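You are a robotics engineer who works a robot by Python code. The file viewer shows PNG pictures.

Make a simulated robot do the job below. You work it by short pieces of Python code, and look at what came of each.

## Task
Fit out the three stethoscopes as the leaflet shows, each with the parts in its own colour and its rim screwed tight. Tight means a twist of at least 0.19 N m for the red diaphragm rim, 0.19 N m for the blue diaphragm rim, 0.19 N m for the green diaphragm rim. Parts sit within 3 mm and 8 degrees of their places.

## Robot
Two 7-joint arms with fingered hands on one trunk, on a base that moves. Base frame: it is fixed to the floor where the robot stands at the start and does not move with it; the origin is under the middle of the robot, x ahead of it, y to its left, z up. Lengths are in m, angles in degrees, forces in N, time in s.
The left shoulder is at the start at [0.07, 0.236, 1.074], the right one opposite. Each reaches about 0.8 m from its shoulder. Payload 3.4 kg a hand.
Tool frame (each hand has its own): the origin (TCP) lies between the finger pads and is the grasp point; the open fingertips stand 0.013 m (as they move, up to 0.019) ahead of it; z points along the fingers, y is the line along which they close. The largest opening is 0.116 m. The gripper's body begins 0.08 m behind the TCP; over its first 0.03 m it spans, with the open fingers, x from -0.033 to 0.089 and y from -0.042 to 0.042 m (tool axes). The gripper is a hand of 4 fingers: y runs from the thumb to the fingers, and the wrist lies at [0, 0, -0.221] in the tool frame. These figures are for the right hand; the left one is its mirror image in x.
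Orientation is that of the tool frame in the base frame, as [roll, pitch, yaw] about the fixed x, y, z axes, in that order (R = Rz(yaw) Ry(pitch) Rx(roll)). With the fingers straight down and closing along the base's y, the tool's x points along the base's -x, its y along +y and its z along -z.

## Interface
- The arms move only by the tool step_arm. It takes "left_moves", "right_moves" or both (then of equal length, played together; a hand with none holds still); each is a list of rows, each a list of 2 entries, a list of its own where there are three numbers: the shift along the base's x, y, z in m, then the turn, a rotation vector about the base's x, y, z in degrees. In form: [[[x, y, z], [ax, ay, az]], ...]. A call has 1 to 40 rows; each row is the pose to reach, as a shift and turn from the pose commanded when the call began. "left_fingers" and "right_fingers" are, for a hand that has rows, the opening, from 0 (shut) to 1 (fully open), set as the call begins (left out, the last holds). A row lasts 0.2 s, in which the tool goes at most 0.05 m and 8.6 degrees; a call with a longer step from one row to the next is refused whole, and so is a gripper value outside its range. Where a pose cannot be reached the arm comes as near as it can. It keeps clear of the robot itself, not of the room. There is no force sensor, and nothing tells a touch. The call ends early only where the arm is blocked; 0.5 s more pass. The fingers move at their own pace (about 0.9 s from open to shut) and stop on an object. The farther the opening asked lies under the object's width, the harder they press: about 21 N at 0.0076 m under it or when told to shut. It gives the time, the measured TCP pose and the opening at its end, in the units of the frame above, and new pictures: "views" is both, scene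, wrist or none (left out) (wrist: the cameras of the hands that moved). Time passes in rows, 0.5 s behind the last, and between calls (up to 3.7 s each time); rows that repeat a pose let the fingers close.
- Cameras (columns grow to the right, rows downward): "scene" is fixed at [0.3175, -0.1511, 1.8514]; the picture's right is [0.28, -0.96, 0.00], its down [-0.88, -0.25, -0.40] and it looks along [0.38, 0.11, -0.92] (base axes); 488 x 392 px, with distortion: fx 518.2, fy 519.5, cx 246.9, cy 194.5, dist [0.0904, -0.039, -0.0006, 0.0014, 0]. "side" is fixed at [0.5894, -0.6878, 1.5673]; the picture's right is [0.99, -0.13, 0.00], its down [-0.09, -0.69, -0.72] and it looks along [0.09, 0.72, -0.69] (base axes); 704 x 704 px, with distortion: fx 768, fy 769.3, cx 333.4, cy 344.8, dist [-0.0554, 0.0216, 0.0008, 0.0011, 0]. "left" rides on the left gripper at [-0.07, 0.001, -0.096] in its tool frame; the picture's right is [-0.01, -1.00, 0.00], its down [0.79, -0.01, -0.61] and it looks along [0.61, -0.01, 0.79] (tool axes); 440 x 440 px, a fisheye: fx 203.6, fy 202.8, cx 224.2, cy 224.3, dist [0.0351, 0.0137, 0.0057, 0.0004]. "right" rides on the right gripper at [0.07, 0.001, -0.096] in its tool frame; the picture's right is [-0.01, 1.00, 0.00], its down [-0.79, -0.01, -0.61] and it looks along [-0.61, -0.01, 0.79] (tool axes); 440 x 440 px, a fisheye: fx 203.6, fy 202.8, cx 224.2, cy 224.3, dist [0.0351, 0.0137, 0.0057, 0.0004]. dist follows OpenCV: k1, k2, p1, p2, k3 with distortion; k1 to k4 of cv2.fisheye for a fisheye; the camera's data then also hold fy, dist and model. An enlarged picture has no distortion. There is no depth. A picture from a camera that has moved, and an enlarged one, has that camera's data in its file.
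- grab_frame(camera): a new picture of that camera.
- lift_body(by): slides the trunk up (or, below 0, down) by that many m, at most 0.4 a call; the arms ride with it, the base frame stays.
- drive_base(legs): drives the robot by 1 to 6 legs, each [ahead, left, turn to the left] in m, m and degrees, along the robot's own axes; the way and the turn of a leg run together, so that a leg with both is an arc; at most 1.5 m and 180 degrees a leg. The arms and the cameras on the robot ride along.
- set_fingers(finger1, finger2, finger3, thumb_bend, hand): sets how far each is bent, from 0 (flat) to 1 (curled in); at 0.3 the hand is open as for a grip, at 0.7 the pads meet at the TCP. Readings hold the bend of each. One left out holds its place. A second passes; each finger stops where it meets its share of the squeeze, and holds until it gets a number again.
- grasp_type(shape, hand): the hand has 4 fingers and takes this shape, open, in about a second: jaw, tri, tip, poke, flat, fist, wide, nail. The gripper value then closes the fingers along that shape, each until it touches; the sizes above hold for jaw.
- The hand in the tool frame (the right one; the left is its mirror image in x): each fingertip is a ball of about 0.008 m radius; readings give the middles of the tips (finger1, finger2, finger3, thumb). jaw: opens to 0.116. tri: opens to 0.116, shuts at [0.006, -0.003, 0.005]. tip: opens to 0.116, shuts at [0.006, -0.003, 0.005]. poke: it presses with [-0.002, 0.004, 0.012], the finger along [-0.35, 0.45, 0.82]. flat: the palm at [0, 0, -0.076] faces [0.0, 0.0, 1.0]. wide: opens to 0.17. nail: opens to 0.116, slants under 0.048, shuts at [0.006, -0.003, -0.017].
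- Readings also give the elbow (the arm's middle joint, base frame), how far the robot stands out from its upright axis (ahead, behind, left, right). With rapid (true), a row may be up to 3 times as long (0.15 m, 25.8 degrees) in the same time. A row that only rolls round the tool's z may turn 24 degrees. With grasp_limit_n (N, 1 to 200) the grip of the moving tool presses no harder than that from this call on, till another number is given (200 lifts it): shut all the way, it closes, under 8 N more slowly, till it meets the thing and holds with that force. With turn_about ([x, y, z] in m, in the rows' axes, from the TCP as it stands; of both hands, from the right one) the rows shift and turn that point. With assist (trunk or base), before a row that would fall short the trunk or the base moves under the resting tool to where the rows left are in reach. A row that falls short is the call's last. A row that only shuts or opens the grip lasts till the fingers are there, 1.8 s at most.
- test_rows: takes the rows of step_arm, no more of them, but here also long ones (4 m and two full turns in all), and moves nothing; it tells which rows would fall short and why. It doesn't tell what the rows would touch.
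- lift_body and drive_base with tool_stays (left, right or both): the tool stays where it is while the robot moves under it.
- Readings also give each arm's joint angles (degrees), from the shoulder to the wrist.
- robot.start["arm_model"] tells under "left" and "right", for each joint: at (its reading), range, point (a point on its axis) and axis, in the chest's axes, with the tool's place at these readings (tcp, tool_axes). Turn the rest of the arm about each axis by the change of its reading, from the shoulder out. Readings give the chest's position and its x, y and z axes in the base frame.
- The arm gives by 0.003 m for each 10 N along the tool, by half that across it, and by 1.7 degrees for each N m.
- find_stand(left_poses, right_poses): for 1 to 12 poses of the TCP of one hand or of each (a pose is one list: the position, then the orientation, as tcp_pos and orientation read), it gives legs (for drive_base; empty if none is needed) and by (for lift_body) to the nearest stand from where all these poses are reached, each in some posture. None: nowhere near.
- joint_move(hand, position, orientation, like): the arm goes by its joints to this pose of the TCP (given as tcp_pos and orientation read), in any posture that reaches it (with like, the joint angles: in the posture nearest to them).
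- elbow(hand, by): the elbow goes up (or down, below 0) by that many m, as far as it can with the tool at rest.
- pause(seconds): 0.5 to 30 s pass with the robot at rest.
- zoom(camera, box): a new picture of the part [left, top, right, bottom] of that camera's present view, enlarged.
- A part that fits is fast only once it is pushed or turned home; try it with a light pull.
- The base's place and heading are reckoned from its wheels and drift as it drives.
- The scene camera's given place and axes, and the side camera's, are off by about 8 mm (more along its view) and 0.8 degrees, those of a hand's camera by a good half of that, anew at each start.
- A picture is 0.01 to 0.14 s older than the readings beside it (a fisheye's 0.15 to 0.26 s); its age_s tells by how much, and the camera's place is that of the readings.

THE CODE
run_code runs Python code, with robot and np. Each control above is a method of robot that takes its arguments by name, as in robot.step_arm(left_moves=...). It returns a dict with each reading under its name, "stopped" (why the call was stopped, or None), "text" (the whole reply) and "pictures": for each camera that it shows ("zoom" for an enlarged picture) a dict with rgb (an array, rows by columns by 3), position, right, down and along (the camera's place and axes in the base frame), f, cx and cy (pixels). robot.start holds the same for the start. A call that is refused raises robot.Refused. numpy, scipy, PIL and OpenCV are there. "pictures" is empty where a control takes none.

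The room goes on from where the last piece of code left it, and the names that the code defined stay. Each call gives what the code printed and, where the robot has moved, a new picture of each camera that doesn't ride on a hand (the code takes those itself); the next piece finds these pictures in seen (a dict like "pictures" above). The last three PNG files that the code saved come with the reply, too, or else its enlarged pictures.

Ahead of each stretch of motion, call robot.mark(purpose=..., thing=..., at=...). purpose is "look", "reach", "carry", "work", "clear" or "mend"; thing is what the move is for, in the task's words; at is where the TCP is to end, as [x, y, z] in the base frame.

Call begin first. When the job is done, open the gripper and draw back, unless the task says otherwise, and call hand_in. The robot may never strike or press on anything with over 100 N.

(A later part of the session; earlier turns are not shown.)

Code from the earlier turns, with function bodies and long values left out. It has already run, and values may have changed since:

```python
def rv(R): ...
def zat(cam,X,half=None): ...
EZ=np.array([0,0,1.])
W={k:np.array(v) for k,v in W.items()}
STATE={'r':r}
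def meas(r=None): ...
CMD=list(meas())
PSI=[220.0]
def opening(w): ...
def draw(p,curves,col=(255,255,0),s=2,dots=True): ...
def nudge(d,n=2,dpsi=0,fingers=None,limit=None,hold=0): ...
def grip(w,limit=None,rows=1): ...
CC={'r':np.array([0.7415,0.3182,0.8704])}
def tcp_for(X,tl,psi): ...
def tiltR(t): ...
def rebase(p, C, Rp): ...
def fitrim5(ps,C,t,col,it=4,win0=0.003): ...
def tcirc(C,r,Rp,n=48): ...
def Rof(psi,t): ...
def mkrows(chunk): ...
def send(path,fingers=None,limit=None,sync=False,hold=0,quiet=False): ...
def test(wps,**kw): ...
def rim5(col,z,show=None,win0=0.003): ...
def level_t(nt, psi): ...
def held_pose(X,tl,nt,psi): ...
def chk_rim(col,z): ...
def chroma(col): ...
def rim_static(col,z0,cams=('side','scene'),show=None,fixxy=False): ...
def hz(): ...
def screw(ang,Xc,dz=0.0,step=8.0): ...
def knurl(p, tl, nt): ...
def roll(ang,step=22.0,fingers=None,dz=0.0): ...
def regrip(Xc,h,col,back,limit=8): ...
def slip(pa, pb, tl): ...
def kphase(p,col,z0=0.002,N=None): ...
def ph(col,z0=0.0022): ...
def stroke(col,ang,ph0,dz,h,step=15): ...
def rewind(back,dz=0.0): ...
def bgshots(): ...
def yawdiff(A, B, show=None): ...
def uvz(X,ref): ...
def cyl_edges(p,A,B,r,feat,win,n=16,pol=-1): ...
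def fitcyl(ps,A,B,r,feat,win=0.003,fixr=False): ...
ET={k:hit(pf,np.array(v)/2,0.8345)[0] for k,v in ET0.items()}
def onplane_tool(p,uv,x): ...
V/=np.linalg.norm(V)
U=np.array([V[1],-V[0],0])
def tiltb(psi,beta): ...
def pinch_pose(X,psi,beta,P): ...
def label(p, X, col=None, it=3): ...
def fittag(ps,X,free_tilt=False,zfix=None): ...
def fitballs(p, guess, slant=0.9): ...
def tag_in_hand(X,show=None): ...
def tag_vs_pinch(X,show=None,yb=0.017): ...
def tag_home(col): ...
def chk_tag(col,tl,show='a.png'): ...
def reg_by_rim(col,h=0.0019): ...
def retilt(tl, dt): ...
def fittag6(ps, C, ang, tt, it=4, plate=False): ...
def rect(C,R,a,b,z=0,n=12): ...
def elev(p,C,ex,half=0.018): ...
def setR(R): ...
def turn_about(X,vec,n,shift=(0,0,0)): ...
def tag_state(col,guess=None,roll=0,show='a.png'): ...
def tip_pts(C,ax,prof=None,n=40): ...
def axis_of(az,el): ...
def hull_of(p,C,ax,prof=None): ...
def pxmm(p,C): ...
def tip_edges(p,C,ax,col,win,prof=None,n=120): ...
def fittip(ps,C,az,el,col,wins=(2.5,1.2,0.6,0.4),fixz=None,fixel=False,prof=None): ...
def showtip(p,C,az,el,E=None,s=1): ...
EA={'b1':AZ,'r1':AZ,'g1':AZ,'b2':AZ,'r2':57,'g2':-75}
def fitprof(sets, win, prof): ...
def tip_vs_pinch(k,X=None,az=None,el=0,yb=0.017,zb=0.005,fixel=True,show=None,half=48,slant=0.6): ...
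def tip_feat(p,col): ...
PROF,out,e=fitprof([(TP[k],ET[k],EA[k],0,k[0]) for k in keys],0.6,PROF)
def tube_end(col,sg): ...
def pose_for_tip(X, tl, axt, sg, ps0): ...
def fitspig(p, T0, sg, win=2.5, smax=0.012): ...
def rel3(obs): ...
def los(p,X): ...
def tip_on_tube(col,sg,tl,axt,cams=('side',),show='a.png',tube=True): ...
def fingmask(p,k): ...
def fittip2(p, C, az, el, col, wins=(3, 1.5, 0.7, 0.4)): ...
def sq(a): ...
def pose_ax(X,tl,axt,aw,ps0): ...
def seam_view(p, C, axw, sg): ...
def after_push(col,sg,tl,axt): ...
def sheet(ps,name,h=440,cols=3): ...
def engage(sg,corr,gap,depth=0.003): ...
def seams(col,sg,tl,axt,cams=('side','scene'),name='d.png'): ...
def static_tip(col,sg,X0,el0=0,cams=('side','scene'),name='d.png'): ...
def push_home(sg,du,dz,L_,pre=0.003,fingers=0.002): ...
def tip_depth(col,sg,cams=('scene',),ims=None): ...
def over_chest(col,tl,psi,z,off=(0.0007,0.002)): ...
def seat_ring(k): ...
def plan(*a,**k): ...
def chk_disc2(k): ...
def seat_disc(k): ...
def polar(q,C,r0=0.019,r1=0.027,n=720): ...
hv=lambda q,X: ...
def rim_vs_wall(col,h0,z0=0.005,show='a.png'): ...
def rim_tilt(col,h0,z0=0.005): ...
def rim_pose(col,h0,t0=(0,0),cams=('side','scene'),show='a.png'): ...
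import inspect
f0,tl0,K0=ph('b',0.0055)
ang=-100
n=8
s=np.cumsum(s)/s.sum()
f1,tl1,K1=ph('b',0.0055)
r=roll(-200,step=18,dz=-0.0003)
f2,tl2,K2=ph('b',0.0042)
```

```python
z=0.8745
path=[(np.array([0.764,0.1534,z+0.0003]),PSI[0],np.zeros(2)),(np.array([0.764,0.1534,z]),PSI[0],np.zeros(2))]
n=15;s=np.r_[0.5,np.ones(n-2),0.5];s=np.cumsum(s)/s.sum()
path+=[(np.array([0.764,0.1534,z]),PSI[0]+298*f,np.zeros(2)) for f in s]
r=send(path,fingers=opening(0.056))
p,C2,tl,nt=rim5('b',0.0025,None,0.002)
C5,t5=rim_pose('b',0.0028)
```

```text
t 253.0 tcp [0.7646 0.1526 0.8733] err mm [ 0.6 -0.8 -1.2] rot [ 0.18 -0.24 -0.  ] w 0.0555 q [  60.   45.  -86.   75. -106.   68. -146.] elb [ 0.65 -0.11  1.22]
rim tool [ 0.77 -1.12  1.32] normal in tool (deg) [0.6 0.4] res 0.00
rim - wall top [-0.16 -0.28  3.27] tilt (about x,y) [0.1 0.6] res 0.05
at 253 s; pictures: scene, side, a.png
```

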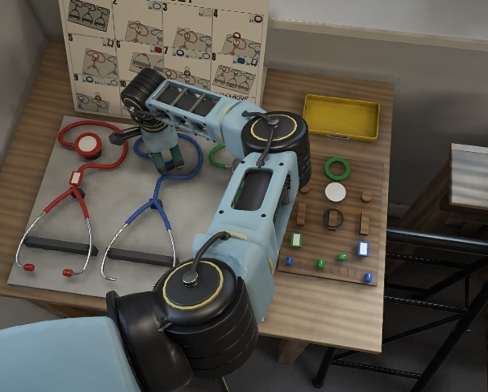

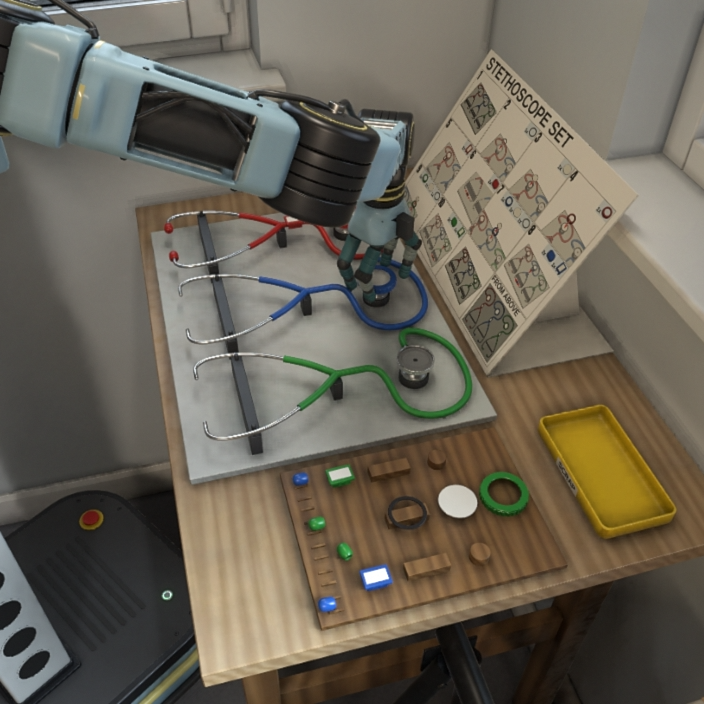

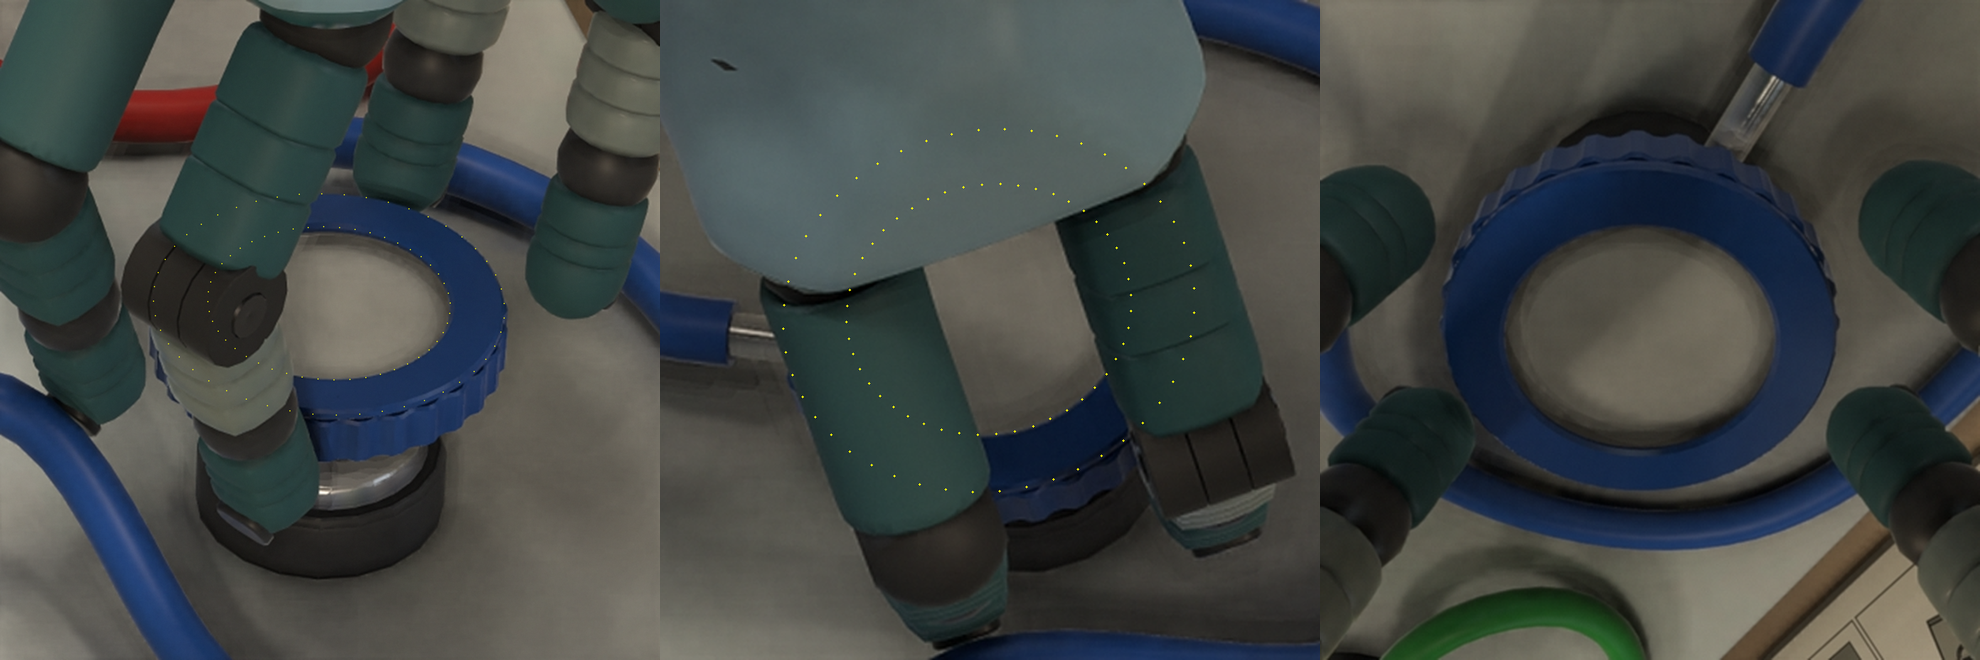

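```python
d=CMD[1]@np.array([0.00077,-0.00112,0])*0.6+[0,0,0.0007];print(d)
r=nudge(d,1,fingers=0,limit=8,hold=4)
print(np.array(r['right_fingertips'])*1000)
f0,tl0,K0=ph('b',0.0022);print(f0,tl0)
r=roll(-298,step=18,dz=-0.0006)
f1,tl1,K1=ph('b',0.0022);print(f1,tl1,(f1-f0+6)%12-6)
C5,t5=rim_pose('b',0.0025)
print(np.array(r['right_fingertips'])*1000, r['right_joint angles'])
```

```text
[-0.0008 -0.      0.0007]
t 254.4 tcp [0.763  0.1511 0.8737] err mm [-0.2 -2.3 -1.5] rot [ 0.1 -0.3 -0.4] w 0.0417 q [  60.   46.  -86.   75. -106.   68. -146.] elb [ 0.65 -0.11  1.22]
[[ 19.2  28.3   3.9]
 [-19.3  27.7   5.2]
 [-18.3 -28.    3.4]
 [ 18.5 -29.1   4. ]]
0.88 [ 0.0003 -0.0001  0.0012]
t 259.1 tcp [0.763  0.1509 0.8732] err mm [-0.2 -2.5 -1.4] rot [ 0.28  0.15 -0.2 ] w 0.0411 q [  44.   42.  -60.   75. -120.   78.  147.] elb [ 0.62 -0.11  1.17]
-0.14 [0.0003 0.0003 0.0014] -1.0199999999999996
rim - wall top [-0.11 -0.01  1.94] tilt (about x,y) [-0.  -0.3] res 0.05
[[ 19.2  28.3   3.9]
 [-18.9  28.4   3.9]
 [-18.3 -28.    3.4]
 [ 18.3 -28.    4.1]] [44.2, 42.1, -60.3, 74.9, -120.2, 77.6, 147.3]
at 259 s; pictures: scene, side, a.png
```

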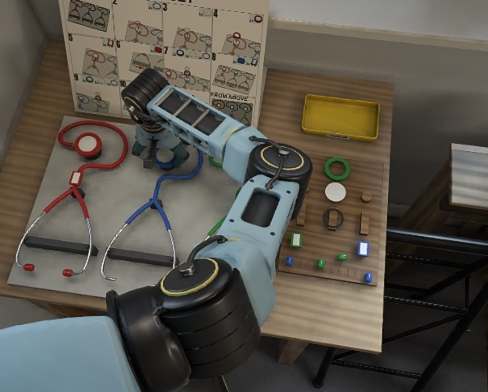

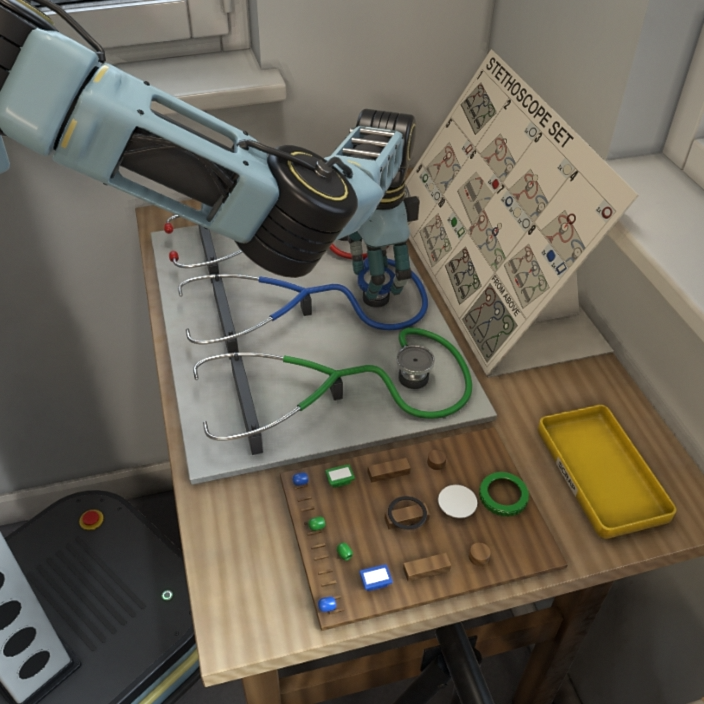

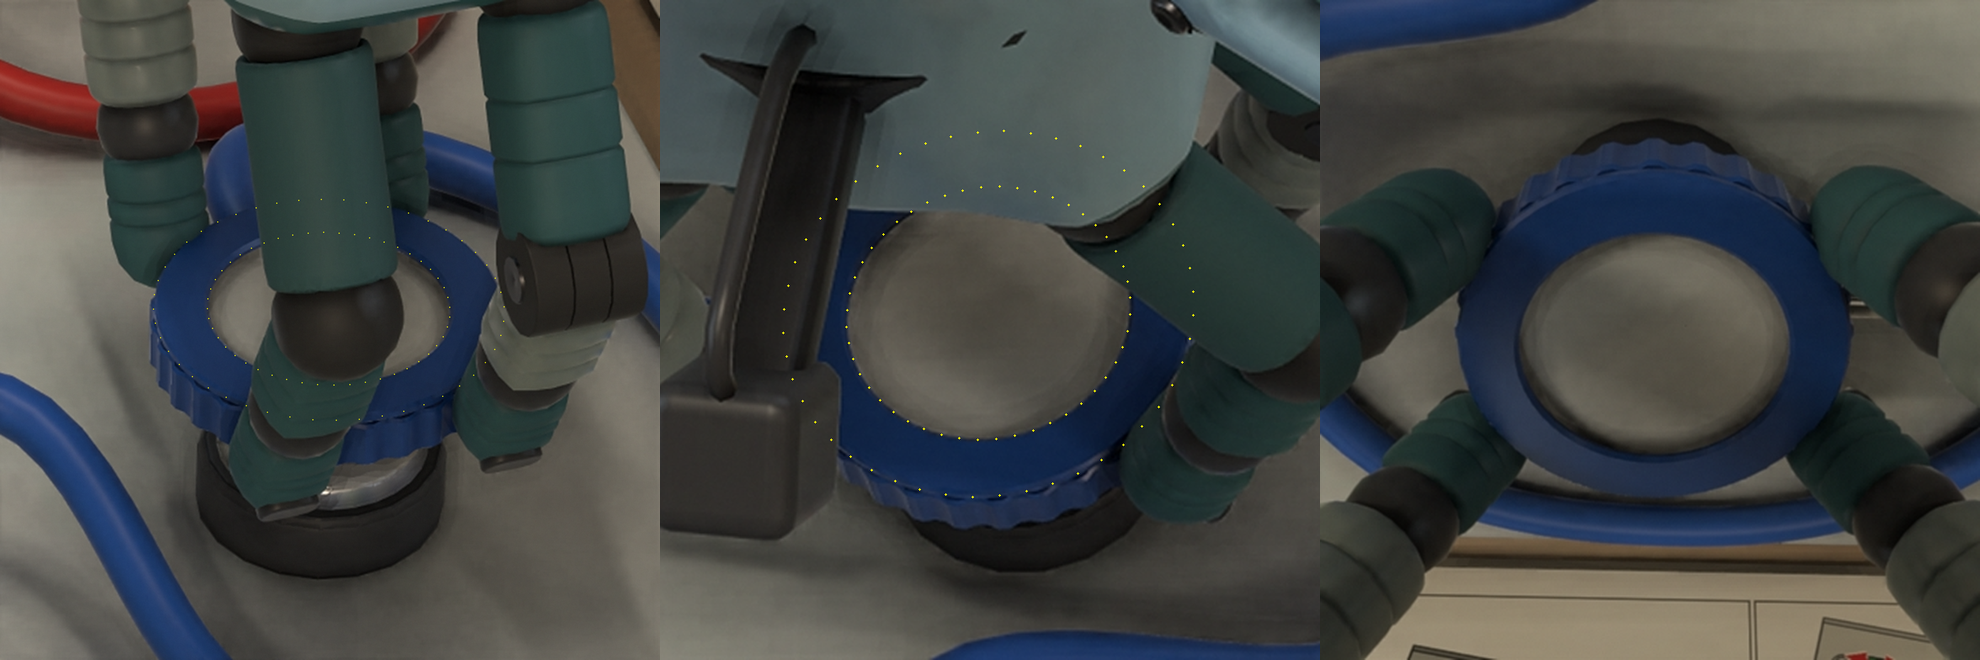

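```python
import linecache
c=np.array([0.7634,0.1534,0.8748])
path=[(c,PSI[0],np.zeros(2))]*2
n=14;s=np.r_[0.5,np.ones(n-2),0.5];s=np.cumsum(s)/s.sum()
path+=[(c,PSI[0]+275*f,np.zeros(2)) for f in s]
r=send(path,fingers=opening(0.055))
p,C2,tl,nt=rim5('b',0.0022,None,0.002)
grip(0,8)
f0,tl0,K0=ph('b',0.0018);print(f0,tl0)
r=roll(-165,step=16,dz=-0.0003)
f1,tl1,K1=ph('b',0.0018);print(f1,tl1,(f1-f0+6)%12-6)
C5,t5=rim_pose('b',0.002)
print(np.array(r['right_fingertips'])*1000, r['right_joint angles'])
```

```text
t 264.2 tcp [0.7611 0.1509 0.8729] err mm [-2.3 -2.5 -1.9] rot [ 0.03 -0.1  -0.5 ] w 0.0547 q [  59.   46.  -85.   75. -107.   69. -122.] elb [ 0.65 -0.11  1.21]
rim tool [0.19 0.31 3.4 ] normal in tool (deg) [0.5 0.1] res 0.00
t 265.4 tcp [0.7613 0.1508 0.8725] err mm [-2.1 -2.6 -2.3] rot [ 0.03 -0.1  -0.5 ] w 0.0406 q [  59.   46.  -85.   75. -107.   69. -122.] elb [ 0.65 -0.11  1.21]
[[ 19.   29.1   4.4]
 [-18.3  29.5   4.4]
 [-18.9 -27.2   5.4]
 [ 18.2 -28.3   4.2]] None
-0.74 [0.0003 0.0007 0.0024]
t 268.5 tcp [0.7628 0.1512 0.8727] err mm [-0.6 -2.2 -1.8] rot [-0.13  0.62  0.7 ] w 0.0405 q [  52.   44.  -73.   74. -113.   74.   39.] elb [ 0.63 -0.11  1.19]
-5.38 [-0.      0.0002  0.0025] -4.64
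rim - wall top [-0.2  -0.36  2.13] tilt (about x,y) [0.  0.5] res 0.05
[[ 19.2  28.    5.1]
 [-18.3  29.5   4.4]
 [-18.8 -27.7   5.2]
 [ 18.2 -28.3   4.2]] [52.3, 44.1, -73.0, 74.3, -112.7, 73.5, 38.7]
at 268 s; pictures: scene, side, a.png
```

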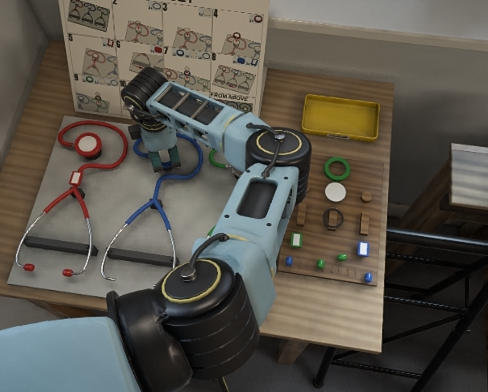

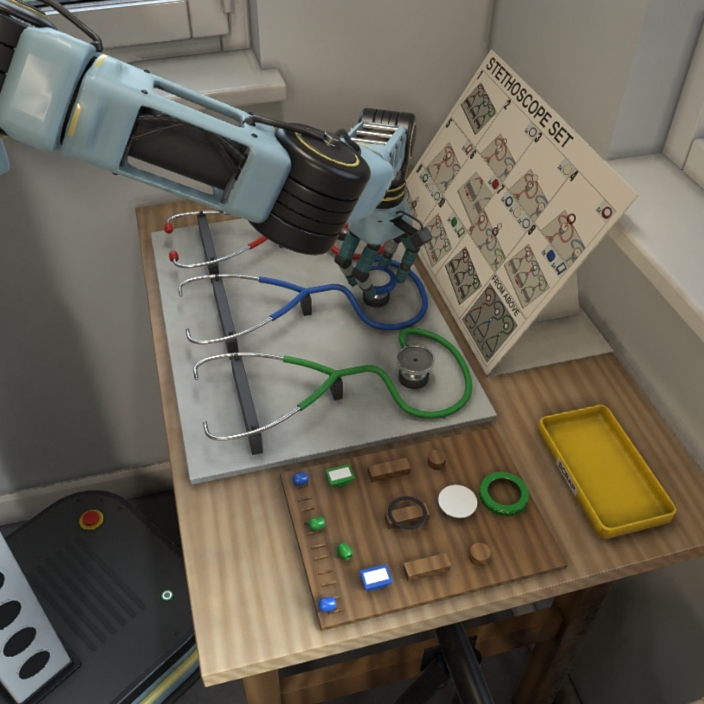

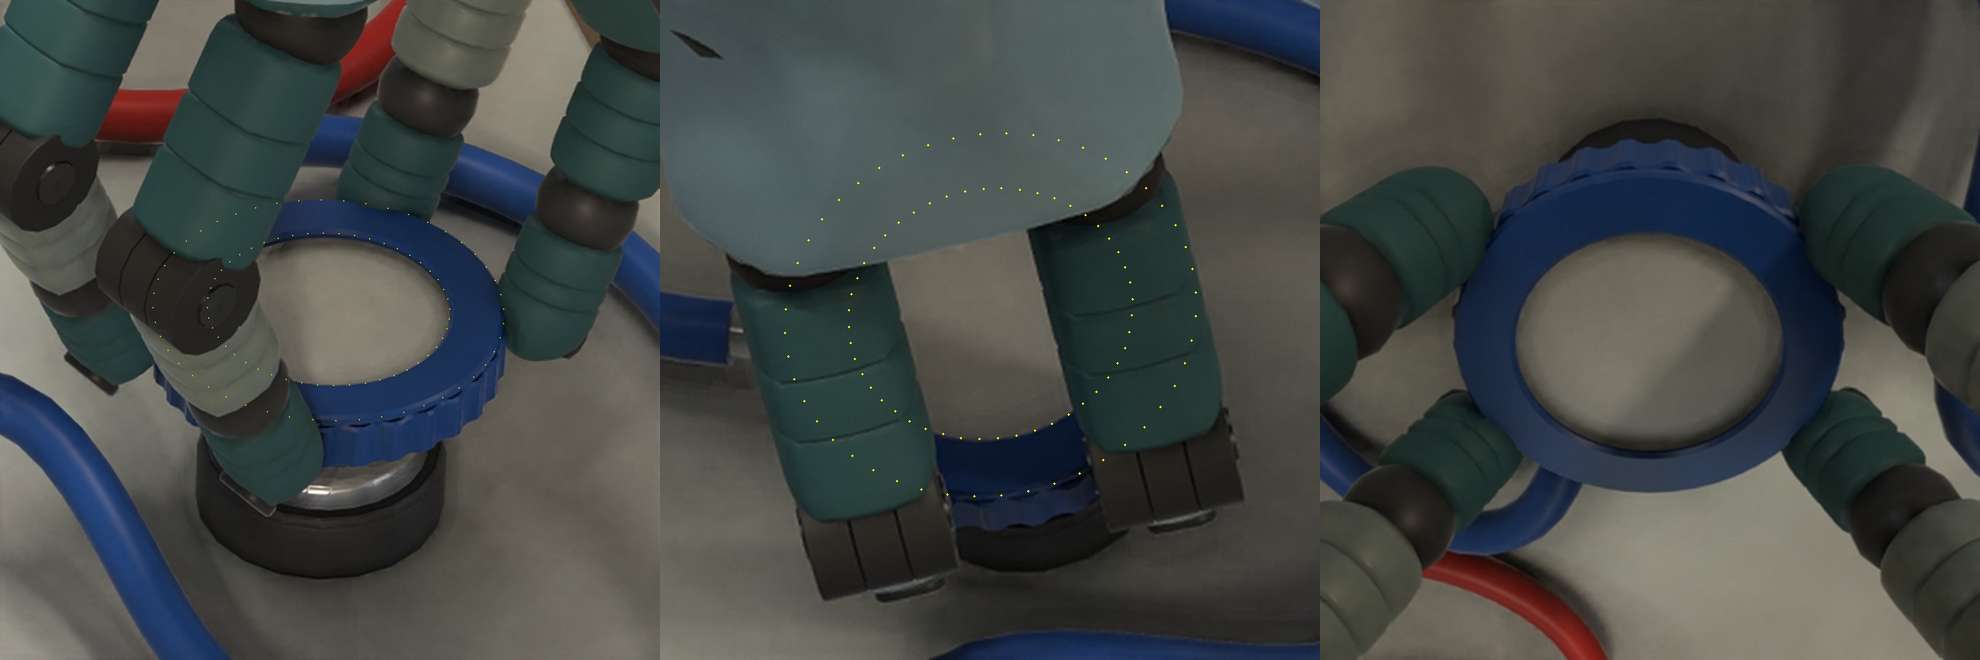

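```python
A=bgshots();fA,_,_=ph('b',0.0024);yA=rv(meas()[1]@CMD[1].T)
SA=zat('side',W['bch'],36)
robot.mark(purpose='clear',thing='blue diaphragm rim',at=CMD[0].tolist())
grip(0.054)
robot.grab_frame(camera='side')
B=bgshots();fB,tl,K=ph('b',0.0024);print('knurl phase before/after',fA,fB,'-> hand turned by',fB-fA, 'reading',yA,rv(meas()[1]@CMD[1].T))
print(yawdiff(A,B,'b.png'))
C5,t5=rim_pose('b',0.002)
```

```text
t 269.5 tcp [0.7631 0.1509 0.8728] err mm [-0.3 -2.5 -1.7] rot [-0.39  0.47 -0.2 ] w 0.0542 q [  52.   44.  -73.   74. -113.   74.   40.] elb [ 0.64 -0.11  1.19]
[[ 18.5  34.7   5.1]
 [-18.7  34.8   6.3]
 [-19.  -34.5   5.4]
 [ 18.9 -35.7   4.4]] None
knurl phase before/after -5.36 5.33 -> hand turned by 10.690000000000001 reading [-0.1306  0.6188  0.701 ] [-0.3858  0.4703 -0.2005]
(array([ 0.4879, -0.4235, -0.074 , -0.366 , -0.0838, -0.9655]), np.float64(0.19050705419933944), 106)
rim - wall top [-0.2  -0.32  2.1 ] tilt (about x,y) [0.  0.3] res 0.06
at 270 s; pictures: scene, side, b.png, a.png
```

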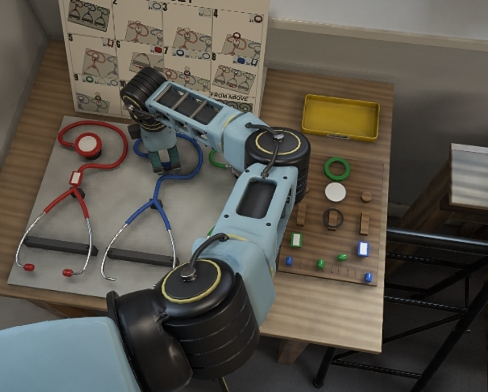

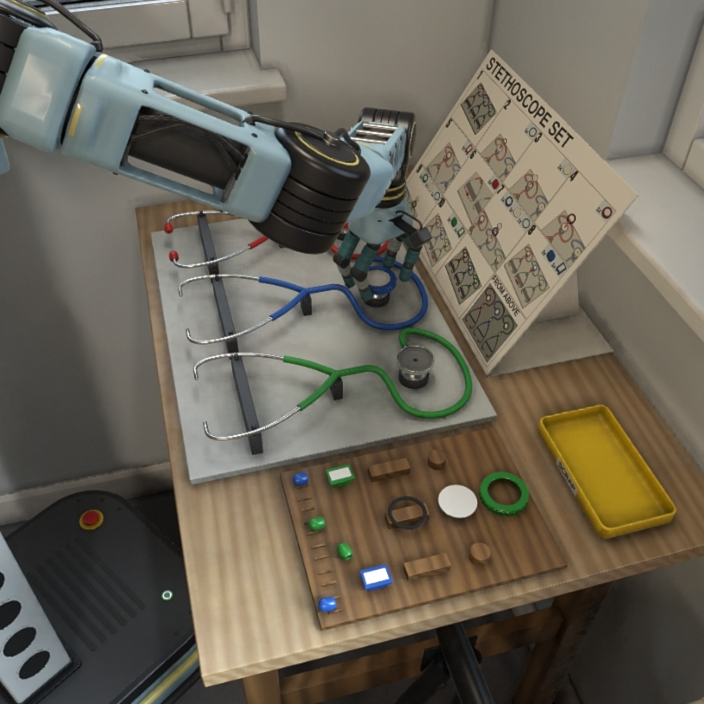

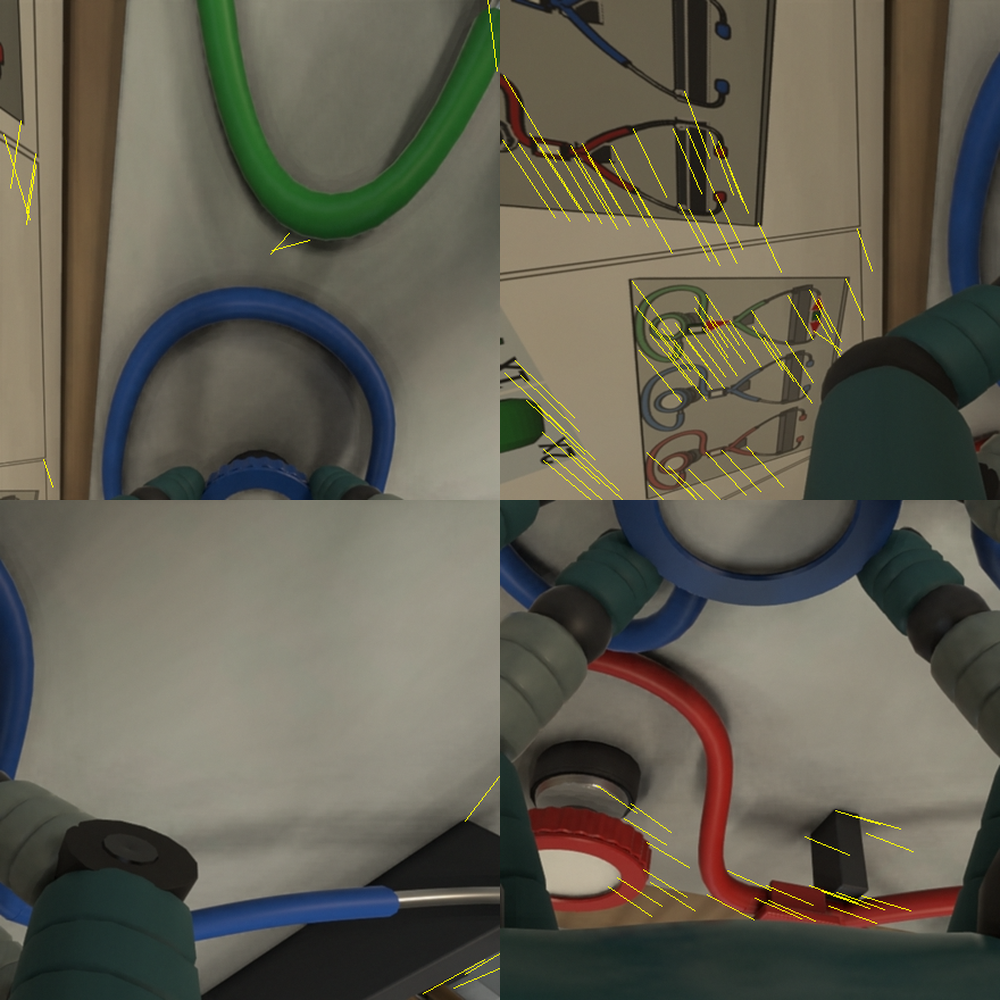

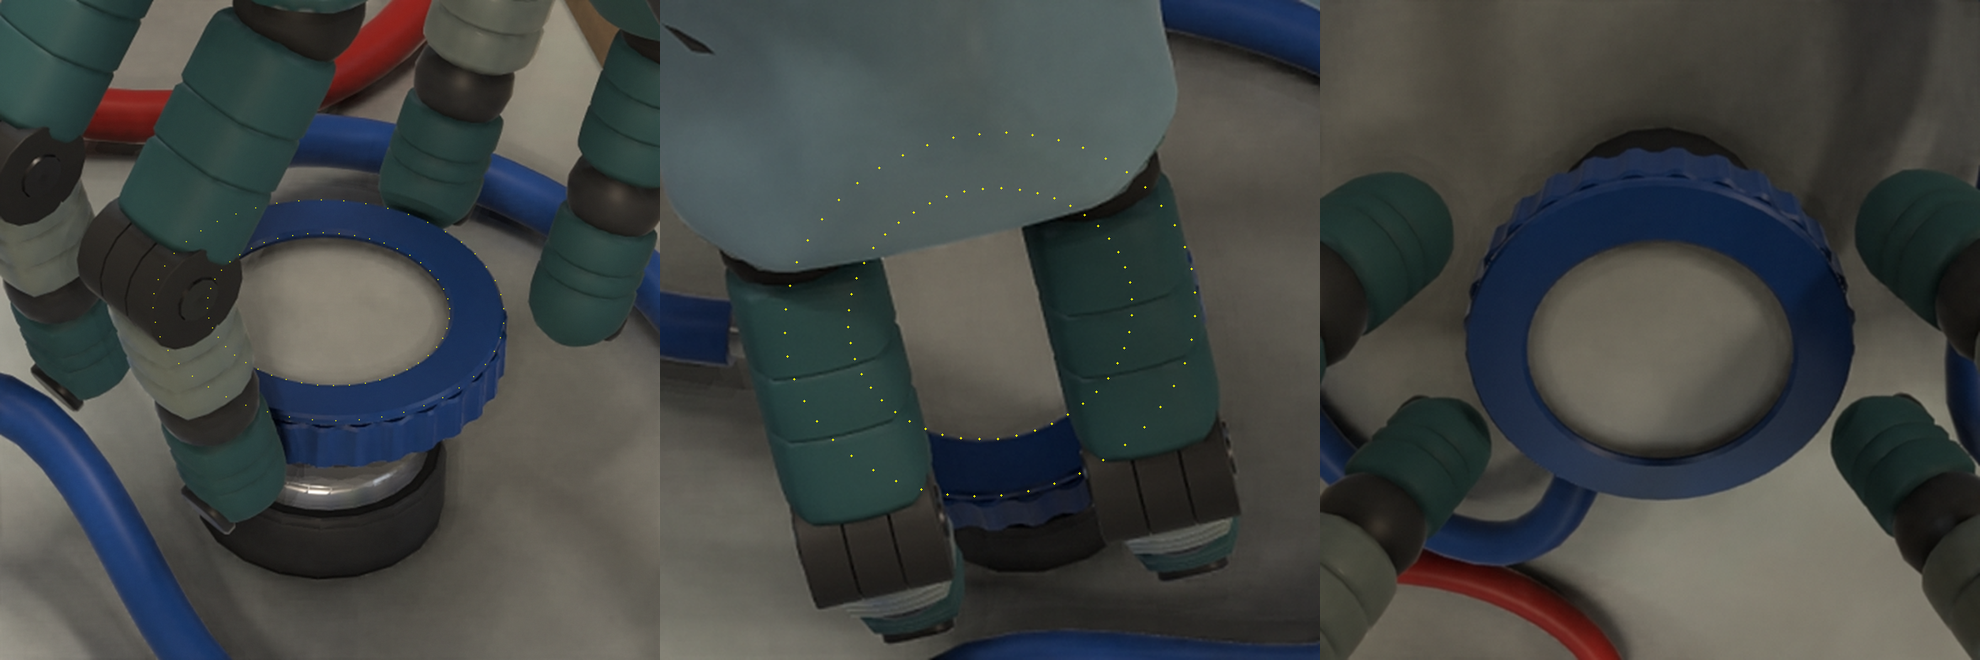

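```python
def bodies(a,b):
    for i in range(a,b+1):
        v=linecache.cache.get('code%d'%i)
        if not v: continue
        s=''.join(v[2]);out=[];ind=False
        for l in s.split('\n'):
            if l.startswith('def '): ind=True;out.append(l.split(':')[0]+': ...');continue
            if ind and (l.startswith(' ') or not l): continue
            ind=False
            if l: out.append(l)
        print('##',i);print('\n'.join(out))
hits=[int(k[4:]) for k,v in linecache.cache.items() if k.startswith('code') and 'push_home(' in ''.join(v[2])]
print(hits)
bodies(hits[0]+1,hits[-2]+3) if len(hits)>2 else None
```

```text
[135, 178]
at 270 s; pictures: none, as the robot has not moved
```

```python
hits=[int(k[4:]) for k,v in linecache.cache.items() if k.startswith('code') and ("'r1'" in ''.join(v[2]) or "'r2'" in ''.join(v[2]))]
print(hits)
bodies(117,138)
```

```text
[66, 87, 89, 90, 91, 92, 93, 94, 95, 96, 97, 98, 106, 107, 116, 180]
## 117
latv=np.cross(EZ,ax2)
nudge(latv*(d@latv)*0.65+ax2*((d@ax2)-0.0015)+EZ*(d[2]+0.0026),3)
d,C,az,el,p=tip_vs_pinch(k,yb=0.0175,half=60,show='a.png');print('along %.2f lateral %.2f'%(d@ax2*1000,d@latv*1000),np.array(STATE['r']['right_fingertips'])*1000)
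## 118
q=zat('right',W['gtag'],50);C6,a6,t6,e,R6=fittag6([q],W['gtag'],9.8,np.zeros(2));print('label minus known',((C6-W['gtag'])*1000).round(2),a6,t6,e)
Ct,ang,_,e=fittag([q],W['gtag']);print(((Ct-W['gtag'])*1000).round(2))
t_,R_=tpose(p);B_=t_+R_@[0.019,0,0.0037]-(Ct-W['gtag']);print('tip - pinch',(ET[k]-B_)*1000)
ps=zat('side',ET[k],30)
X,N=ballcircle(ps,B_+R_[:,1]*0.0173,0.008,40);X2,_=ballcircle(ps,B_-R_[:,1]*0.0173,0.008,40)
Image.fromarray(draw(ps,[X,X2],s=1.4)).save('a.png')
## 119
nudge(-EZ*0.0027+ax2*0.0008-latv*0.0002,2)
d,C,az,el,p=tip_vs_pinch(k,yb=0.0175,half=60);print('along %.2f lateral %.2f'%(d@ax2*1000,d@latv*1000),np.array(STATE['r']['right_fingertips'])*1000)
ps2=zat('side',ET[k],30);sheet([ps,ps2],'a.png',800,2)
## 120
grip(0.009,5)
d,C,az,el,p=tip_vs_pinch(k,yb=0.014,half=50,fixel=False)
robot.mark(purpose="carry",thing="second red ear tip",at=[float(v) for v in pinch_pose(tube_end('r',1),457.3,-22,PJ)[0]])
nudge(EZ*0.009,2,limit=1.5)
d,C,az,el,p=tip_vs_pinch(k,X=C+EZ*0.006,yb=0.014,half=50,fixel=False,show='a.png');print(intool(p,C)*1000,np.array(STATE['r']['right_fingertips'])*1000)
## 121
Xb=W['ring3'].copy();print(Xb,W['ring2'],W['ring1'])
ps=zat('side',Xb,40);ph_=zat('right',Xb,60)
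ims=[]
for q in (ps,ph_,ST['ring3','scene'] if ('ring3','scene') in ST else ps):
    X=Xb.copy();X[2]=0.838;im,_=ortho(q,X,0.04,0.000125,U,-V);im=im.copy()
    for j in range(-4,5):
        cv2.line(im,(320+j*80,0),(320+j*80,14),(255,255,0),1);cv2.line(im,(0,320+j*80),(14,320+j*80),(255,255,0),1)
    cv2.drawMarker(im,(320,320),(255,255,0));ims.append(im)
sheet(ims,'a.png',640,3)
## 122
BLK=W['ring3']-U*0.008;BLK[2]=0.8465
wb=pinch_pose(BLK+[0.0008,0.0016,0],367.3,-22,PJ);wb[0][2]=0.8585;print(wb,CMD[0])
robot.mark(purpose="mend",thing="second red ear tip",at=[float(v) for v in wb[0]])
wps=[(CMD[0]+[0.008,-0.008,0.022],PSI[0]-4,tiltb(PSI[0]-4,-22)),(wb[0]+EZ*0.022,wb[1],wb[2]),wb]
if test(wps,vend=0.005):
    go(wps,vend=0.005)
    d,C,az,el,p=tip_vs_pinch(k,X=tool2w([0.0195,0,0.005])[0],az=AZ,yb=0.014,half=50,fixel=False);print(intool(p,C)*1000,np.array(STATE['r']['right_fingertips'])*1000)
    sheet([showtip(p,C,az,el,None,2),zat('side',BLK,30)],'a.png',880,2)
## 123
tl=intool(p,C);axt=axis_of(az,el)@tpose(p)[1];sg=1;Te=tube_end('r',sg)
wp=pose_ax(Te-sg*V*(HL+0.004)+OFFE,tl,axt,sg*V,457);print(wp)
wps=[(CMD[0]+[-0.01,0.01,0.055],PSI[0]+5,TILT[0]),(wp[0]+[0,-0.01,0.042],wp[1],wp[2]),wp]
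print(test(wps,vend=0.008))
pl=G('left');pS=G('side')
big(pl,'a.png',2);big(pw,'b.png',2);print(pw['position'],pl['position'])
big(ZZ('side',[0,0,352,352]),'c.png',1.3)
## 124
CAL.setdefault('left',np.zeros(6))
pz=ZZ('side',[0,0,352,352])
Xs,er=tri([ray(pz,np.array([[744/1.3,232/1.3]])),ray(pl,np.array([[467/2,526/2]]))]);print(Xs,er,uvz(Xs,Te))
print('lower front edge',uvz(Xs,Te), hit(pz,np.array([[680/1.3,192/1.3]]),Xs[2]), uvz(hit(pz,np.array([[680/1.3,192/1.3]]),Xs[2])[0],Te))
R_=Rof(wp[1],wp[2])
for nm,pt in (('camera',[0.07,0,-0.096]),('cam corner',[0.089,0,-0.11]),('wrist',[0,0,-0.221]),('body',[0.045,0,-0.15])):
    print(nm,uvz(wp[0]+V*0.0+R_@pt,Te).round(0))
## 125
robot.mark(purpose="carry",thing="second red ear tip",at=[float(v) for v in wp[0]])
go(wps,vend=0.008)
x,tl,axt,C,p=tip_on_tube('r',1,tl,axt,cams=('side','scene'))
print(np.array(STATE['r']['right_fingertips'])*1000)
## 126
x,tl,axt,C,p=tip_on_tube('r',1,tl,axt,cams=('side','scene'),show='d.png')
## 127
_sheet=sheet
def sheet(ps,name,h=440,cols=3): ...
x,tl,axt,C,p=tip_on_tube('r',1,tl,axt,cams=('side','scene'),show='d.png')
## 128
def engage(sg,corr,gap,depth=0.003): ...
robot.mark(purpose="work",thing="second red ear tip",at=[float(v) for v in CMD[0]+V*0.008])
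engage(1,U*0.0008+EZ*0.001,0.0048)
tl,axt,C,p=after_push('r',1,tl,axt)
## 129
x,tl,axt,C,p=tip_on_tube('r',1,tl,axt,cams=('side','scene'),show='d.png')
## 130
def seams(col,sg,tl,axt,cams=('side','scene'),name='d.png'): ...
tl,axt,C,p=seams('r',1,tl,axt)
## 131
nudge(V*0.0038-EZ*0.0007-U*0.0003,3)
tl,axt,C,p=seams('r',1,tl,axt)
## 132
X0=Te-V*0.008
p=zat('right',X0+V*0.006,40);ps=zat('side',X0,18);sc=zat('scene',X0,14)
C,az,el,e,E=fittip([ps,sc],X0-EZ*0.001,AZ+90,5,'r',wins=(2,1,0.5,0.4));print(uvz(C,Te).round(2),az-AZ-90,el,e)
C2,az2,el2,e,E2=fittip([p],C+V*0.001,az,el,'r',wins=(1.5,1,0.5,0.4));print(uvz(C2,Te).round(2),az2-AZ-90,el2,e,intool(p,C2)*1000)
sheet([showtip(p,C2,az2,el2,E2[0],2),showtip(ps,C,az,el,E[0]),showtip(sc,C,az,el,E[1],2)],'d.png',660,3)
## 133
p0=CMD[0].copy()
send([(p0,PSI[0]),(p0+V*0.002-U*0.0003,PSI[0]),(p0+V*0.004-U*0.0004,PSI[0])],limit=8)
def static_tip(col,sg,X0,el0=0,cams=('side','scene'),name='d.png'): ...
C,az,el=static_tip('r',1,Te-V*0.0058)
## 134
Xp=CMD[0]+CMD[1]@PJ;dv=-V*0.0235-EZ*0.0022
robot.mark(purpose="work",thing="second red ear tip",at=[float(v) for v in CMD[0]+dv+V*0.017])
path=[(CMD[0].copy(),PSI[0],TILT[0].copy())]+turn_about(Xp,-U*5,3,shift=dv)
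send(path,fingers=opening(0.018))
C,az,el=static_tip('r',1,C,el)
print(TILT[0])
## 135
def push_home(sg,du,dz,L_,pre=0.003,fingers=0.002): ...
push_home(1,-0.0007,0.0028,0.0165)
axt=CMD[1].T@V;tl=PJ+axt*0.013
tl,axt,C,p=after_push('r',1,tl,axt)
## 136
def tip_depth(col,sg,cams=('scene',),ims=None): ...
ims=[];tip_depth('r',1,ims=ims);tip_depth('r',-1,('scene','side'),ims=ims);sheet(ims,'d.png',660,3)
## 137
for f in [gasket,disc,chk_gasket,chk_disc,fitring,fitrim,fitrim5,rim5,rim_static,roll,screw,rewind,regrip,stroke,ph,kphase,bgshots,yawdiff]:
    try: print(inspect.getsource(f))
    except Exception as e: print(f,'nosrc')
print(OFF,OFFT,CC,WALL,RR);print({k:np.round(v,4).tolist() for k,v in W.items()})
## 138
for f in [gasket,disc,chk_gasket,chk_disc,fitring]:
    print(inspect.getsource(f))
at 270 s; pictures: none, as the robot has not moved
```

```python
bodies(88,100)
bodies(115,116)
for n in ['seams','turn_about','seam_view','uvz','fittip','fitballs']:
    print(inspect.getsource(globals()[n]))
```

```text
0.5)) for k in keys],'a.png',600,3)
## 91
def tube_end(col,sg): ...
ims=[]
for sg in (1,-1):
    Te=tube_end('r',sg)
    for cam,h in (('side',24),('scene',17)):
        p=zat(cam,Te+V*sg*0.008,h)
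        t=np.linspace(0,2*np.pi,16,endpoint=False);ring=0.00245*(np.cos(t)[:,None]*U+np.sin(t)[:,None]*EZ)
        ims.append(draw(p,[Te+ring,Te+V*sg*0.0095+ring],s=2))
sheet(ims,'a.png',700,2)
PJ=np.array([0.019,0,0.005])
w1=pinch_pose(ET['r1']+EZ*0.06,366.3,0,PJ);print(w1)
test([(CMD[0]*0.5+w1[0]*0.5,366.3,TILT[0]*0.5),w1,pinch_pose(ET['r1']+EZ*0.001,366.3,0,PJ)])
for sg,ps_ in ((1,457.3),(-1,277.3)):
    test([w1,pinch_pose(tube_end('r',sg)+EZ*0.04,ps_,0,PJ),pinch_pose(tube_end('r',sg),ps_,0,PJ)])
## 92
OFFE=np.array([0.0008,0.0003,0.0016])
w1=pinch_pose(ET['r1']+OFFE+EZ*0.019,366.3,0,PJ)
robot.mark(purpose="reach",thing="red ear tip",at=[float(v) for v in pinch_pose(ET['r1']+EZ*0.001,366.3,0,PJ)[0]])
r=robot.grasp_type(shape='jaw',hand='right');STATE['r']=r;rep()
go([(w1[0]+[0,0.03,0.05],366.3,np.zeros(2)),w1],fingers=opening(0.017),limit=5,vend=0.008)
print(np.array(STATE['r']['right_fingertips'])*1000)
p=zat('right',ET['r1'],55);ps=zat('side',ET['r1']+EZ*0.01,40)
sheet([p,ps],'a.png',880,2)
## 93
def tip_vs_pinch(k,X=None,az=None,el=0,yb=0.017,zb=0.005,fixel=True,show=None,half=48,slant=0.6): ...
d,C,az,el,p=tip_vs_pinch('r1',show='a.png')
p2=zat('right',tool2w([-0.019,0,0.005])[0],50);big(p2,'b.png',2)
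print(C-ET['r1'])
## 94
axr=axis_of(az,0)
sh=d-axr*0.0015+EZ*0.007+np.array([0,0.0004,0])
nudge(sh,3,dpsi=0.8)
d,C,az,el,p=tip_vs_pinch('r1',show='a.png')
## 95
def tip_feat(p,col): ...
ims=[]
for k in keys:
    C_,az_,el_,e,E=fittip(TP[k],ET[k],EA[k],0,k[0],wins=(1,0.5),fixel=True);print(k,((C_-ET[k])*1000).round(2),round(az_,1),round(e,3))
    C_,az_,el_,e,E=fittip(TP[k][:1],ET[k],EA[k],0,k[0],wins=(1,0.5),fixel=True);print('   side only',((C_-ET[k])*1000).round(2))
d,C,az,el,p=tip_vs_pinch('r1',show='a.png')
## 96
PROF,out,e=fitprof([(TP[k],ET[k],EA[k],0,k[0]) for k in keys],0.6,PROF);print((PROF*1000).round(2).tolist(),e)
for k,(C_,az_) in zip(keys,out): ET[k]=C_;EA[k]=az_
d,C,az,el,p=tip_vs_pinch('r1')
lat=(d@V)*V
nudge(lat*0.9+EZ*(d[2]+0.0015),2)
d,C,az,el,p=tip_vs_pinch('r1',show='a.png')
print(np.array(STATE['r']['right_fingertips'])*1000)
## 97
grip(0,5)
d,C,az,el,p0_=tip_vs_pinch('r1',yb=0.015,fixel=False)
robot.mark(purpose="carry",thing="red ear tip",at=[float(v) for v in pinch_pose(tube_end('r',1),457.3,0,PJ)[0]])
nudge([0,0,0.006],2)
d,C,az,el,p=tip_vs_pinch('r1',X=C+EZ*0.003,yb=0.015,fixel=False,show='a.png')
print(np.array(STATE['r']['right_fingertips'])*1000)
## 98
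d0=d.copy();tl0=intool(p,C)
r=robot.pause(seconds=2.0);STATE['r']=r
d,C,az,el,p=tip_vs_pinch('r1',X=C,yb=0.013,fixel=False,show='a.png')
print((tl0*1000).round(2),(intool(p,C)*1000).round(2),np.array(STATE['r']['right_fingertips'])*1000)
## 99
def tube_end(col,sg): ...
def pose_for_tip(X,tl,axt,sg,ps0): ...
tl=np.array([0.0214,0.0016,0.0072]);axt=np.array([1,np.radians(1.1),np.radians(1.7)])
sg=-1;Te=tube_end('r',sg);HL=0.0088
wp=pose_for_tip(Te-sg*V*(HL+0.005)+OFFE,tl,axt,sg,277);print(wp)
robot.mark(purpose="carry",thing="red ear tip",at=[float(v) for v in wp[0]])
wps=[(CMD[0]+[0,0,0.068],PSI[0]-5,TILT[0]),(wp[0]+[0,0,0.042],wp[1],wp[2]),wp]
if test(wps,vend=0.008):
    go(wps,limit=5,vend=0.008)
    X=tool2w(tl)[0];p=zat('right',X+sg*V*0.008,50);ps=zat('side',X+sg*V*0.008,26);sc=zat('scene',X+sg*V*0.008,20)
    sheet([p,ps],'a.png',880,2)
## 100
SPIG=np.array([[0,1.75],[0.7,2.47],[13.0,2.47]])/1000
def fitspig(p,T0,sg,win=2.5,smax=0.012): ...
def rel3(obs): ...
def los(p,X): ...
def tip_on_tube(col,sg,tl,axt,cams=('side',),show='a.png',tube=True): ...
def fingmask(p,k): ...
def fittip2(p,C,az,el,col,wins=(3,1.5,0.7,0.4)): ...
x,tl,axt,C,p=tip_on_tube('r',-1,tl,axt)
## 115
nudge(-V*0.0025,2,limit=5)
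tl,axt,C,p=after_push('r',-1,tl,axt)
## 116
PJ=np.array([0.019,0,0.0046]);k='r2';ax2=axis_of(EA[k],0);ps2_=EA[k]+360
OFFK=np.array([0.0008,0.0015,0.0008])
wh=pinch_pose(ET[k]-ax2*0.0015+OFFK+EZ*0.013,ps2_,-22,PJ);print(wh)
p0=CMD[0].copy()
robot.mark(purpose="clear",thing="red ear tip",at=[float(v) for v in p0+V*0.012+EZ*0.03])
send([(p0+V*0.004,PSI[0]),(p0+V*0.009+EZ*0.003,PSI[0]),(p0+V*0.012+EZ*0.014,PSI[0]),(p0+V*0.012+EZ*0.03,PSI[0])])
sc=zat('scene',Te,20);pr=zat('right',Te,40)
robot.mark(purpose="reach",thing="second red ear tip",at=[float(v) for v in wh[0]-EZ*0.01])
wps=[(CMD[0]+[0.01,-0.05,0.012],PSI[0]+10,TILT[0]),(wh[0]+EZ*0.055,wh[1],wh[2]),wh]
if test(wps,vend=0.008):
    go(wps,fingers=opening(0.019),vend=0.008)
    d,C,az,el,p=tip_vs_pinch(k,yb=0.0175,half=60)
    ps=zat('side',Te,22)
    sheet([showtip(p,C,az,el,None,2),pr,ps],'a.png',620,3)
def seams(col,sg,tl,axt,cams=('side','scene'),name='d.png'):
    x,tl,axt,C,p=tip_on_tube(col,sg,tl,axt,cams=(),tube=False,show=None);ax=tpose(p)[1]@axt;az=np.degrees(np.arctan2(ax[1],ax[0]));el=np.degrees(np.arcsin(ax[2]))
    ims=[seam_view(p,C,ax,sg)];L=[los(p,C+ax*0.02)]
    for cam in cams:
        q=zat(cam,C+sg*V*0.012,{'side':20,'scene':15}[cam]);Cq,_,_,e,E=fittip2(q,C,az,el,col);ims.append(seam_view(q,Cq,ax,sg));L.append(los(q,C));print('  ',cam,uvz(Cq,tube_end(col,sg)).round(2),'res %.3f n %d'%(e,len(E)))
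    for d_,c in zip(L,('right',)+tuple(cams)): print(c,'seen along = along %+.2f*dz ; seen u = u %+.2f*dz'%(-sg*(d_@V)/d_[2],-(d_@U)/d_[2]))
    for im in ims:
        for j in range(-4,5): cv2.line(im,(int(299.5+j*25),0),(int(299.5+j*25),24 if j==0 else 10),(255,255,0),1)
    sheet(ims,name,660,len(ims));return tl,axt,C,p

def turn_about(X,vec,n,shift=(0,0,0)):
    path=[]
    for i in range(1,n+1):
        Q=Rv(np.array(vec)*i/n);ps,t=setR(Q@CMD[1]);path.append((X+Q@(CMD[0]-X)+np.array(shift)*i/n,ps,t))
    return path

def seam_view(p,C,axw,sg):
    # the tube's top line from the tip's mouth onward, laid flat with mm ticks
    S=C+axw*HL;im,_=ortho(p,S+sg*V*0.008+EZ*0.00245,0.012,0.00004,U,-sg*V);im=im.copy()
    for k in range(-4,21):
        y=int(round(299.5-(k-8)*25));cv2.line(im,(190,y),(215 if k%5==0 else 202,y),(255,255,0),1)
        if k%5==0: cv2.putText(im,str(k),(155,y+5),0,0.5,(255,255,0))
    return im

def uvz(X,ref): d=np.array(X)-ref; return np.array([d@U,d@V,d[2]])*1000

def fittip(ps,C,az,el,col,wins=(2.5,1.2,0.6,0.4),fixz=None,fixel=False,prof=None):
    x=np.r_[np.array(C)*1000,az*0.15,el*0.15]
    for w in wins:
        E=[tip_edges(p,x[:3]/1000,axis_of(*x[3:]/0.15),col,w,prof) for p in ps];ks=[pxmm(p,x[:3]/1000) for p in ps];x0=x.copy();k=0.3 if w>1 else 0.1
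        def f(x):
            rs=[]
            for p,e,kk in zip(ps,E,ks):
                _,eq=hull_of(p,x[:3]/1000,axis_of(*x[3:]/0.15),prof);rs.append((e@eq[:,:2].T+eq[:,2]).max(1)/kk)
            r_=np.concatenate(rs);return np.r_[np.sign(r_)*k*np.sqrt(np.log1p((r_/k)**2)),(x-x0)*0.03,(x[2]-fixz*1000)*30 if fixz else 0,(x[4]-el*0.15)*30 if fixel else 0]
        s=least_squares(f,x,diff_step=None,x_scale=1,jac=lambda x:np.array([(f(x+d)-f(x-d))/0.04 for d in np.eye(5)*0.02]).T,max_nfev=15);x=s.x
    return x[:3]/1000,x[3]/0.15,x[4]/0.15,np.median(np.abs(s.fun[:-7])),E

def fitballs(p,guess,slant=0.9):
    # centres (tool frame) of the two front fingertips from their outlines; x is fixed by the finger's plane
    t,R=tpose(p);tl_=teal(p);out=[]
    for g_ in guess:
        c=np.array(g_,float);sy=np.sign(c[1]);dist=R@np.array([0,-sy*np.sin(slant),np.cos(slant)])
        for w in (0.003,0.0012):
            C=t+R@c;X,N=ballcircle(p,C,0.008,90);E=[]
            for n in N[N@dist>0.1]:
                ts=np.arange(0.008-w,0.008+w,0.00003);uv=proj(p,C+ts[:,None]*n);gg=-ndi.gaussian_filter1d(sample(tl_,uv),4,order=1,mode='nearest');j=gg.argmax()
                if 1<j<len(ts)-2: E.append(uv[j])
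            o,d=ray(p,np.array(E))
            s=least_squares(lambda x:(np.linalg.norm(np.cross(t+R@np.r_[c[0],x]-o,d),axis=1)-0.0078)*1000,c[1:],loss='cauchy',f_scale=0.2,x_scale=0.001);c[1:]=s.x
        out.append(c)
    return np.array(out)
at 270 s; pictures: none, as the robot has not moved
```

```python
print((PROF*1000).round(2).tolist())
ims=[]
for k in ['b1','g1','g2','b2']:
    qs=[zat(c,ET[k],{'side':18,'scene':14}[c]) for c in ('side','scene')]
    C,az,el,e,E=fittip(qs,ET[k],EA[k],0,k[0],wins=(2,1,0.5,0.4),fixel=True)
    print(k,((C-ET[k])*1000).round(2),'az %.1f (was %.1f) res %.3f'%(az,EA[k],e))
    ims+=[showtip(q,C,az,el,E[i],1 if q['cam']=='side' else 2) for i,q in enumerate(qs)]
sheet(ims,'a.png',480,4)
ims=[]
for sg in (1,-1):
    Te=tube_end('b',sg)
    for cam,h in (('side',24),('scene',17)):
        p=zat(cam,Te+V*sg*0.008,h)
        t=np.linspace(0,2*np.pi,16,endpoint=False);ring=0.00245*(np.cos(t)[:,None]*U+np.sin(t)[:,None]*EZ)
        ims.append(draw(p,[Te+ring,Te+V*sg*0.01365+ring],s=2))
sheet(ims,'b.png',480,4)
```

```text
[[8.81, 4.64], [5.71, 6.78], [-1.28, 6.99], [-4.83, 6.79], [-7.57, 5.21], [-8.81, 3.04]]
b1 [ 0.39 -0.99 -0.15] az 7.2 (was 6.3) res 0.021
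g1 [-0.02  0.   -0.02] az 8.9 (was 8.7) res 0.020
g2 [-0.02 -0.   -0.01] az -65.4 (was -65.5) res 0.020
b2 [-0.03 -0.01 -0.01] az 4.1 (was 3.8) res 0.038
at 270 s; pictures: a.png, b.png
```

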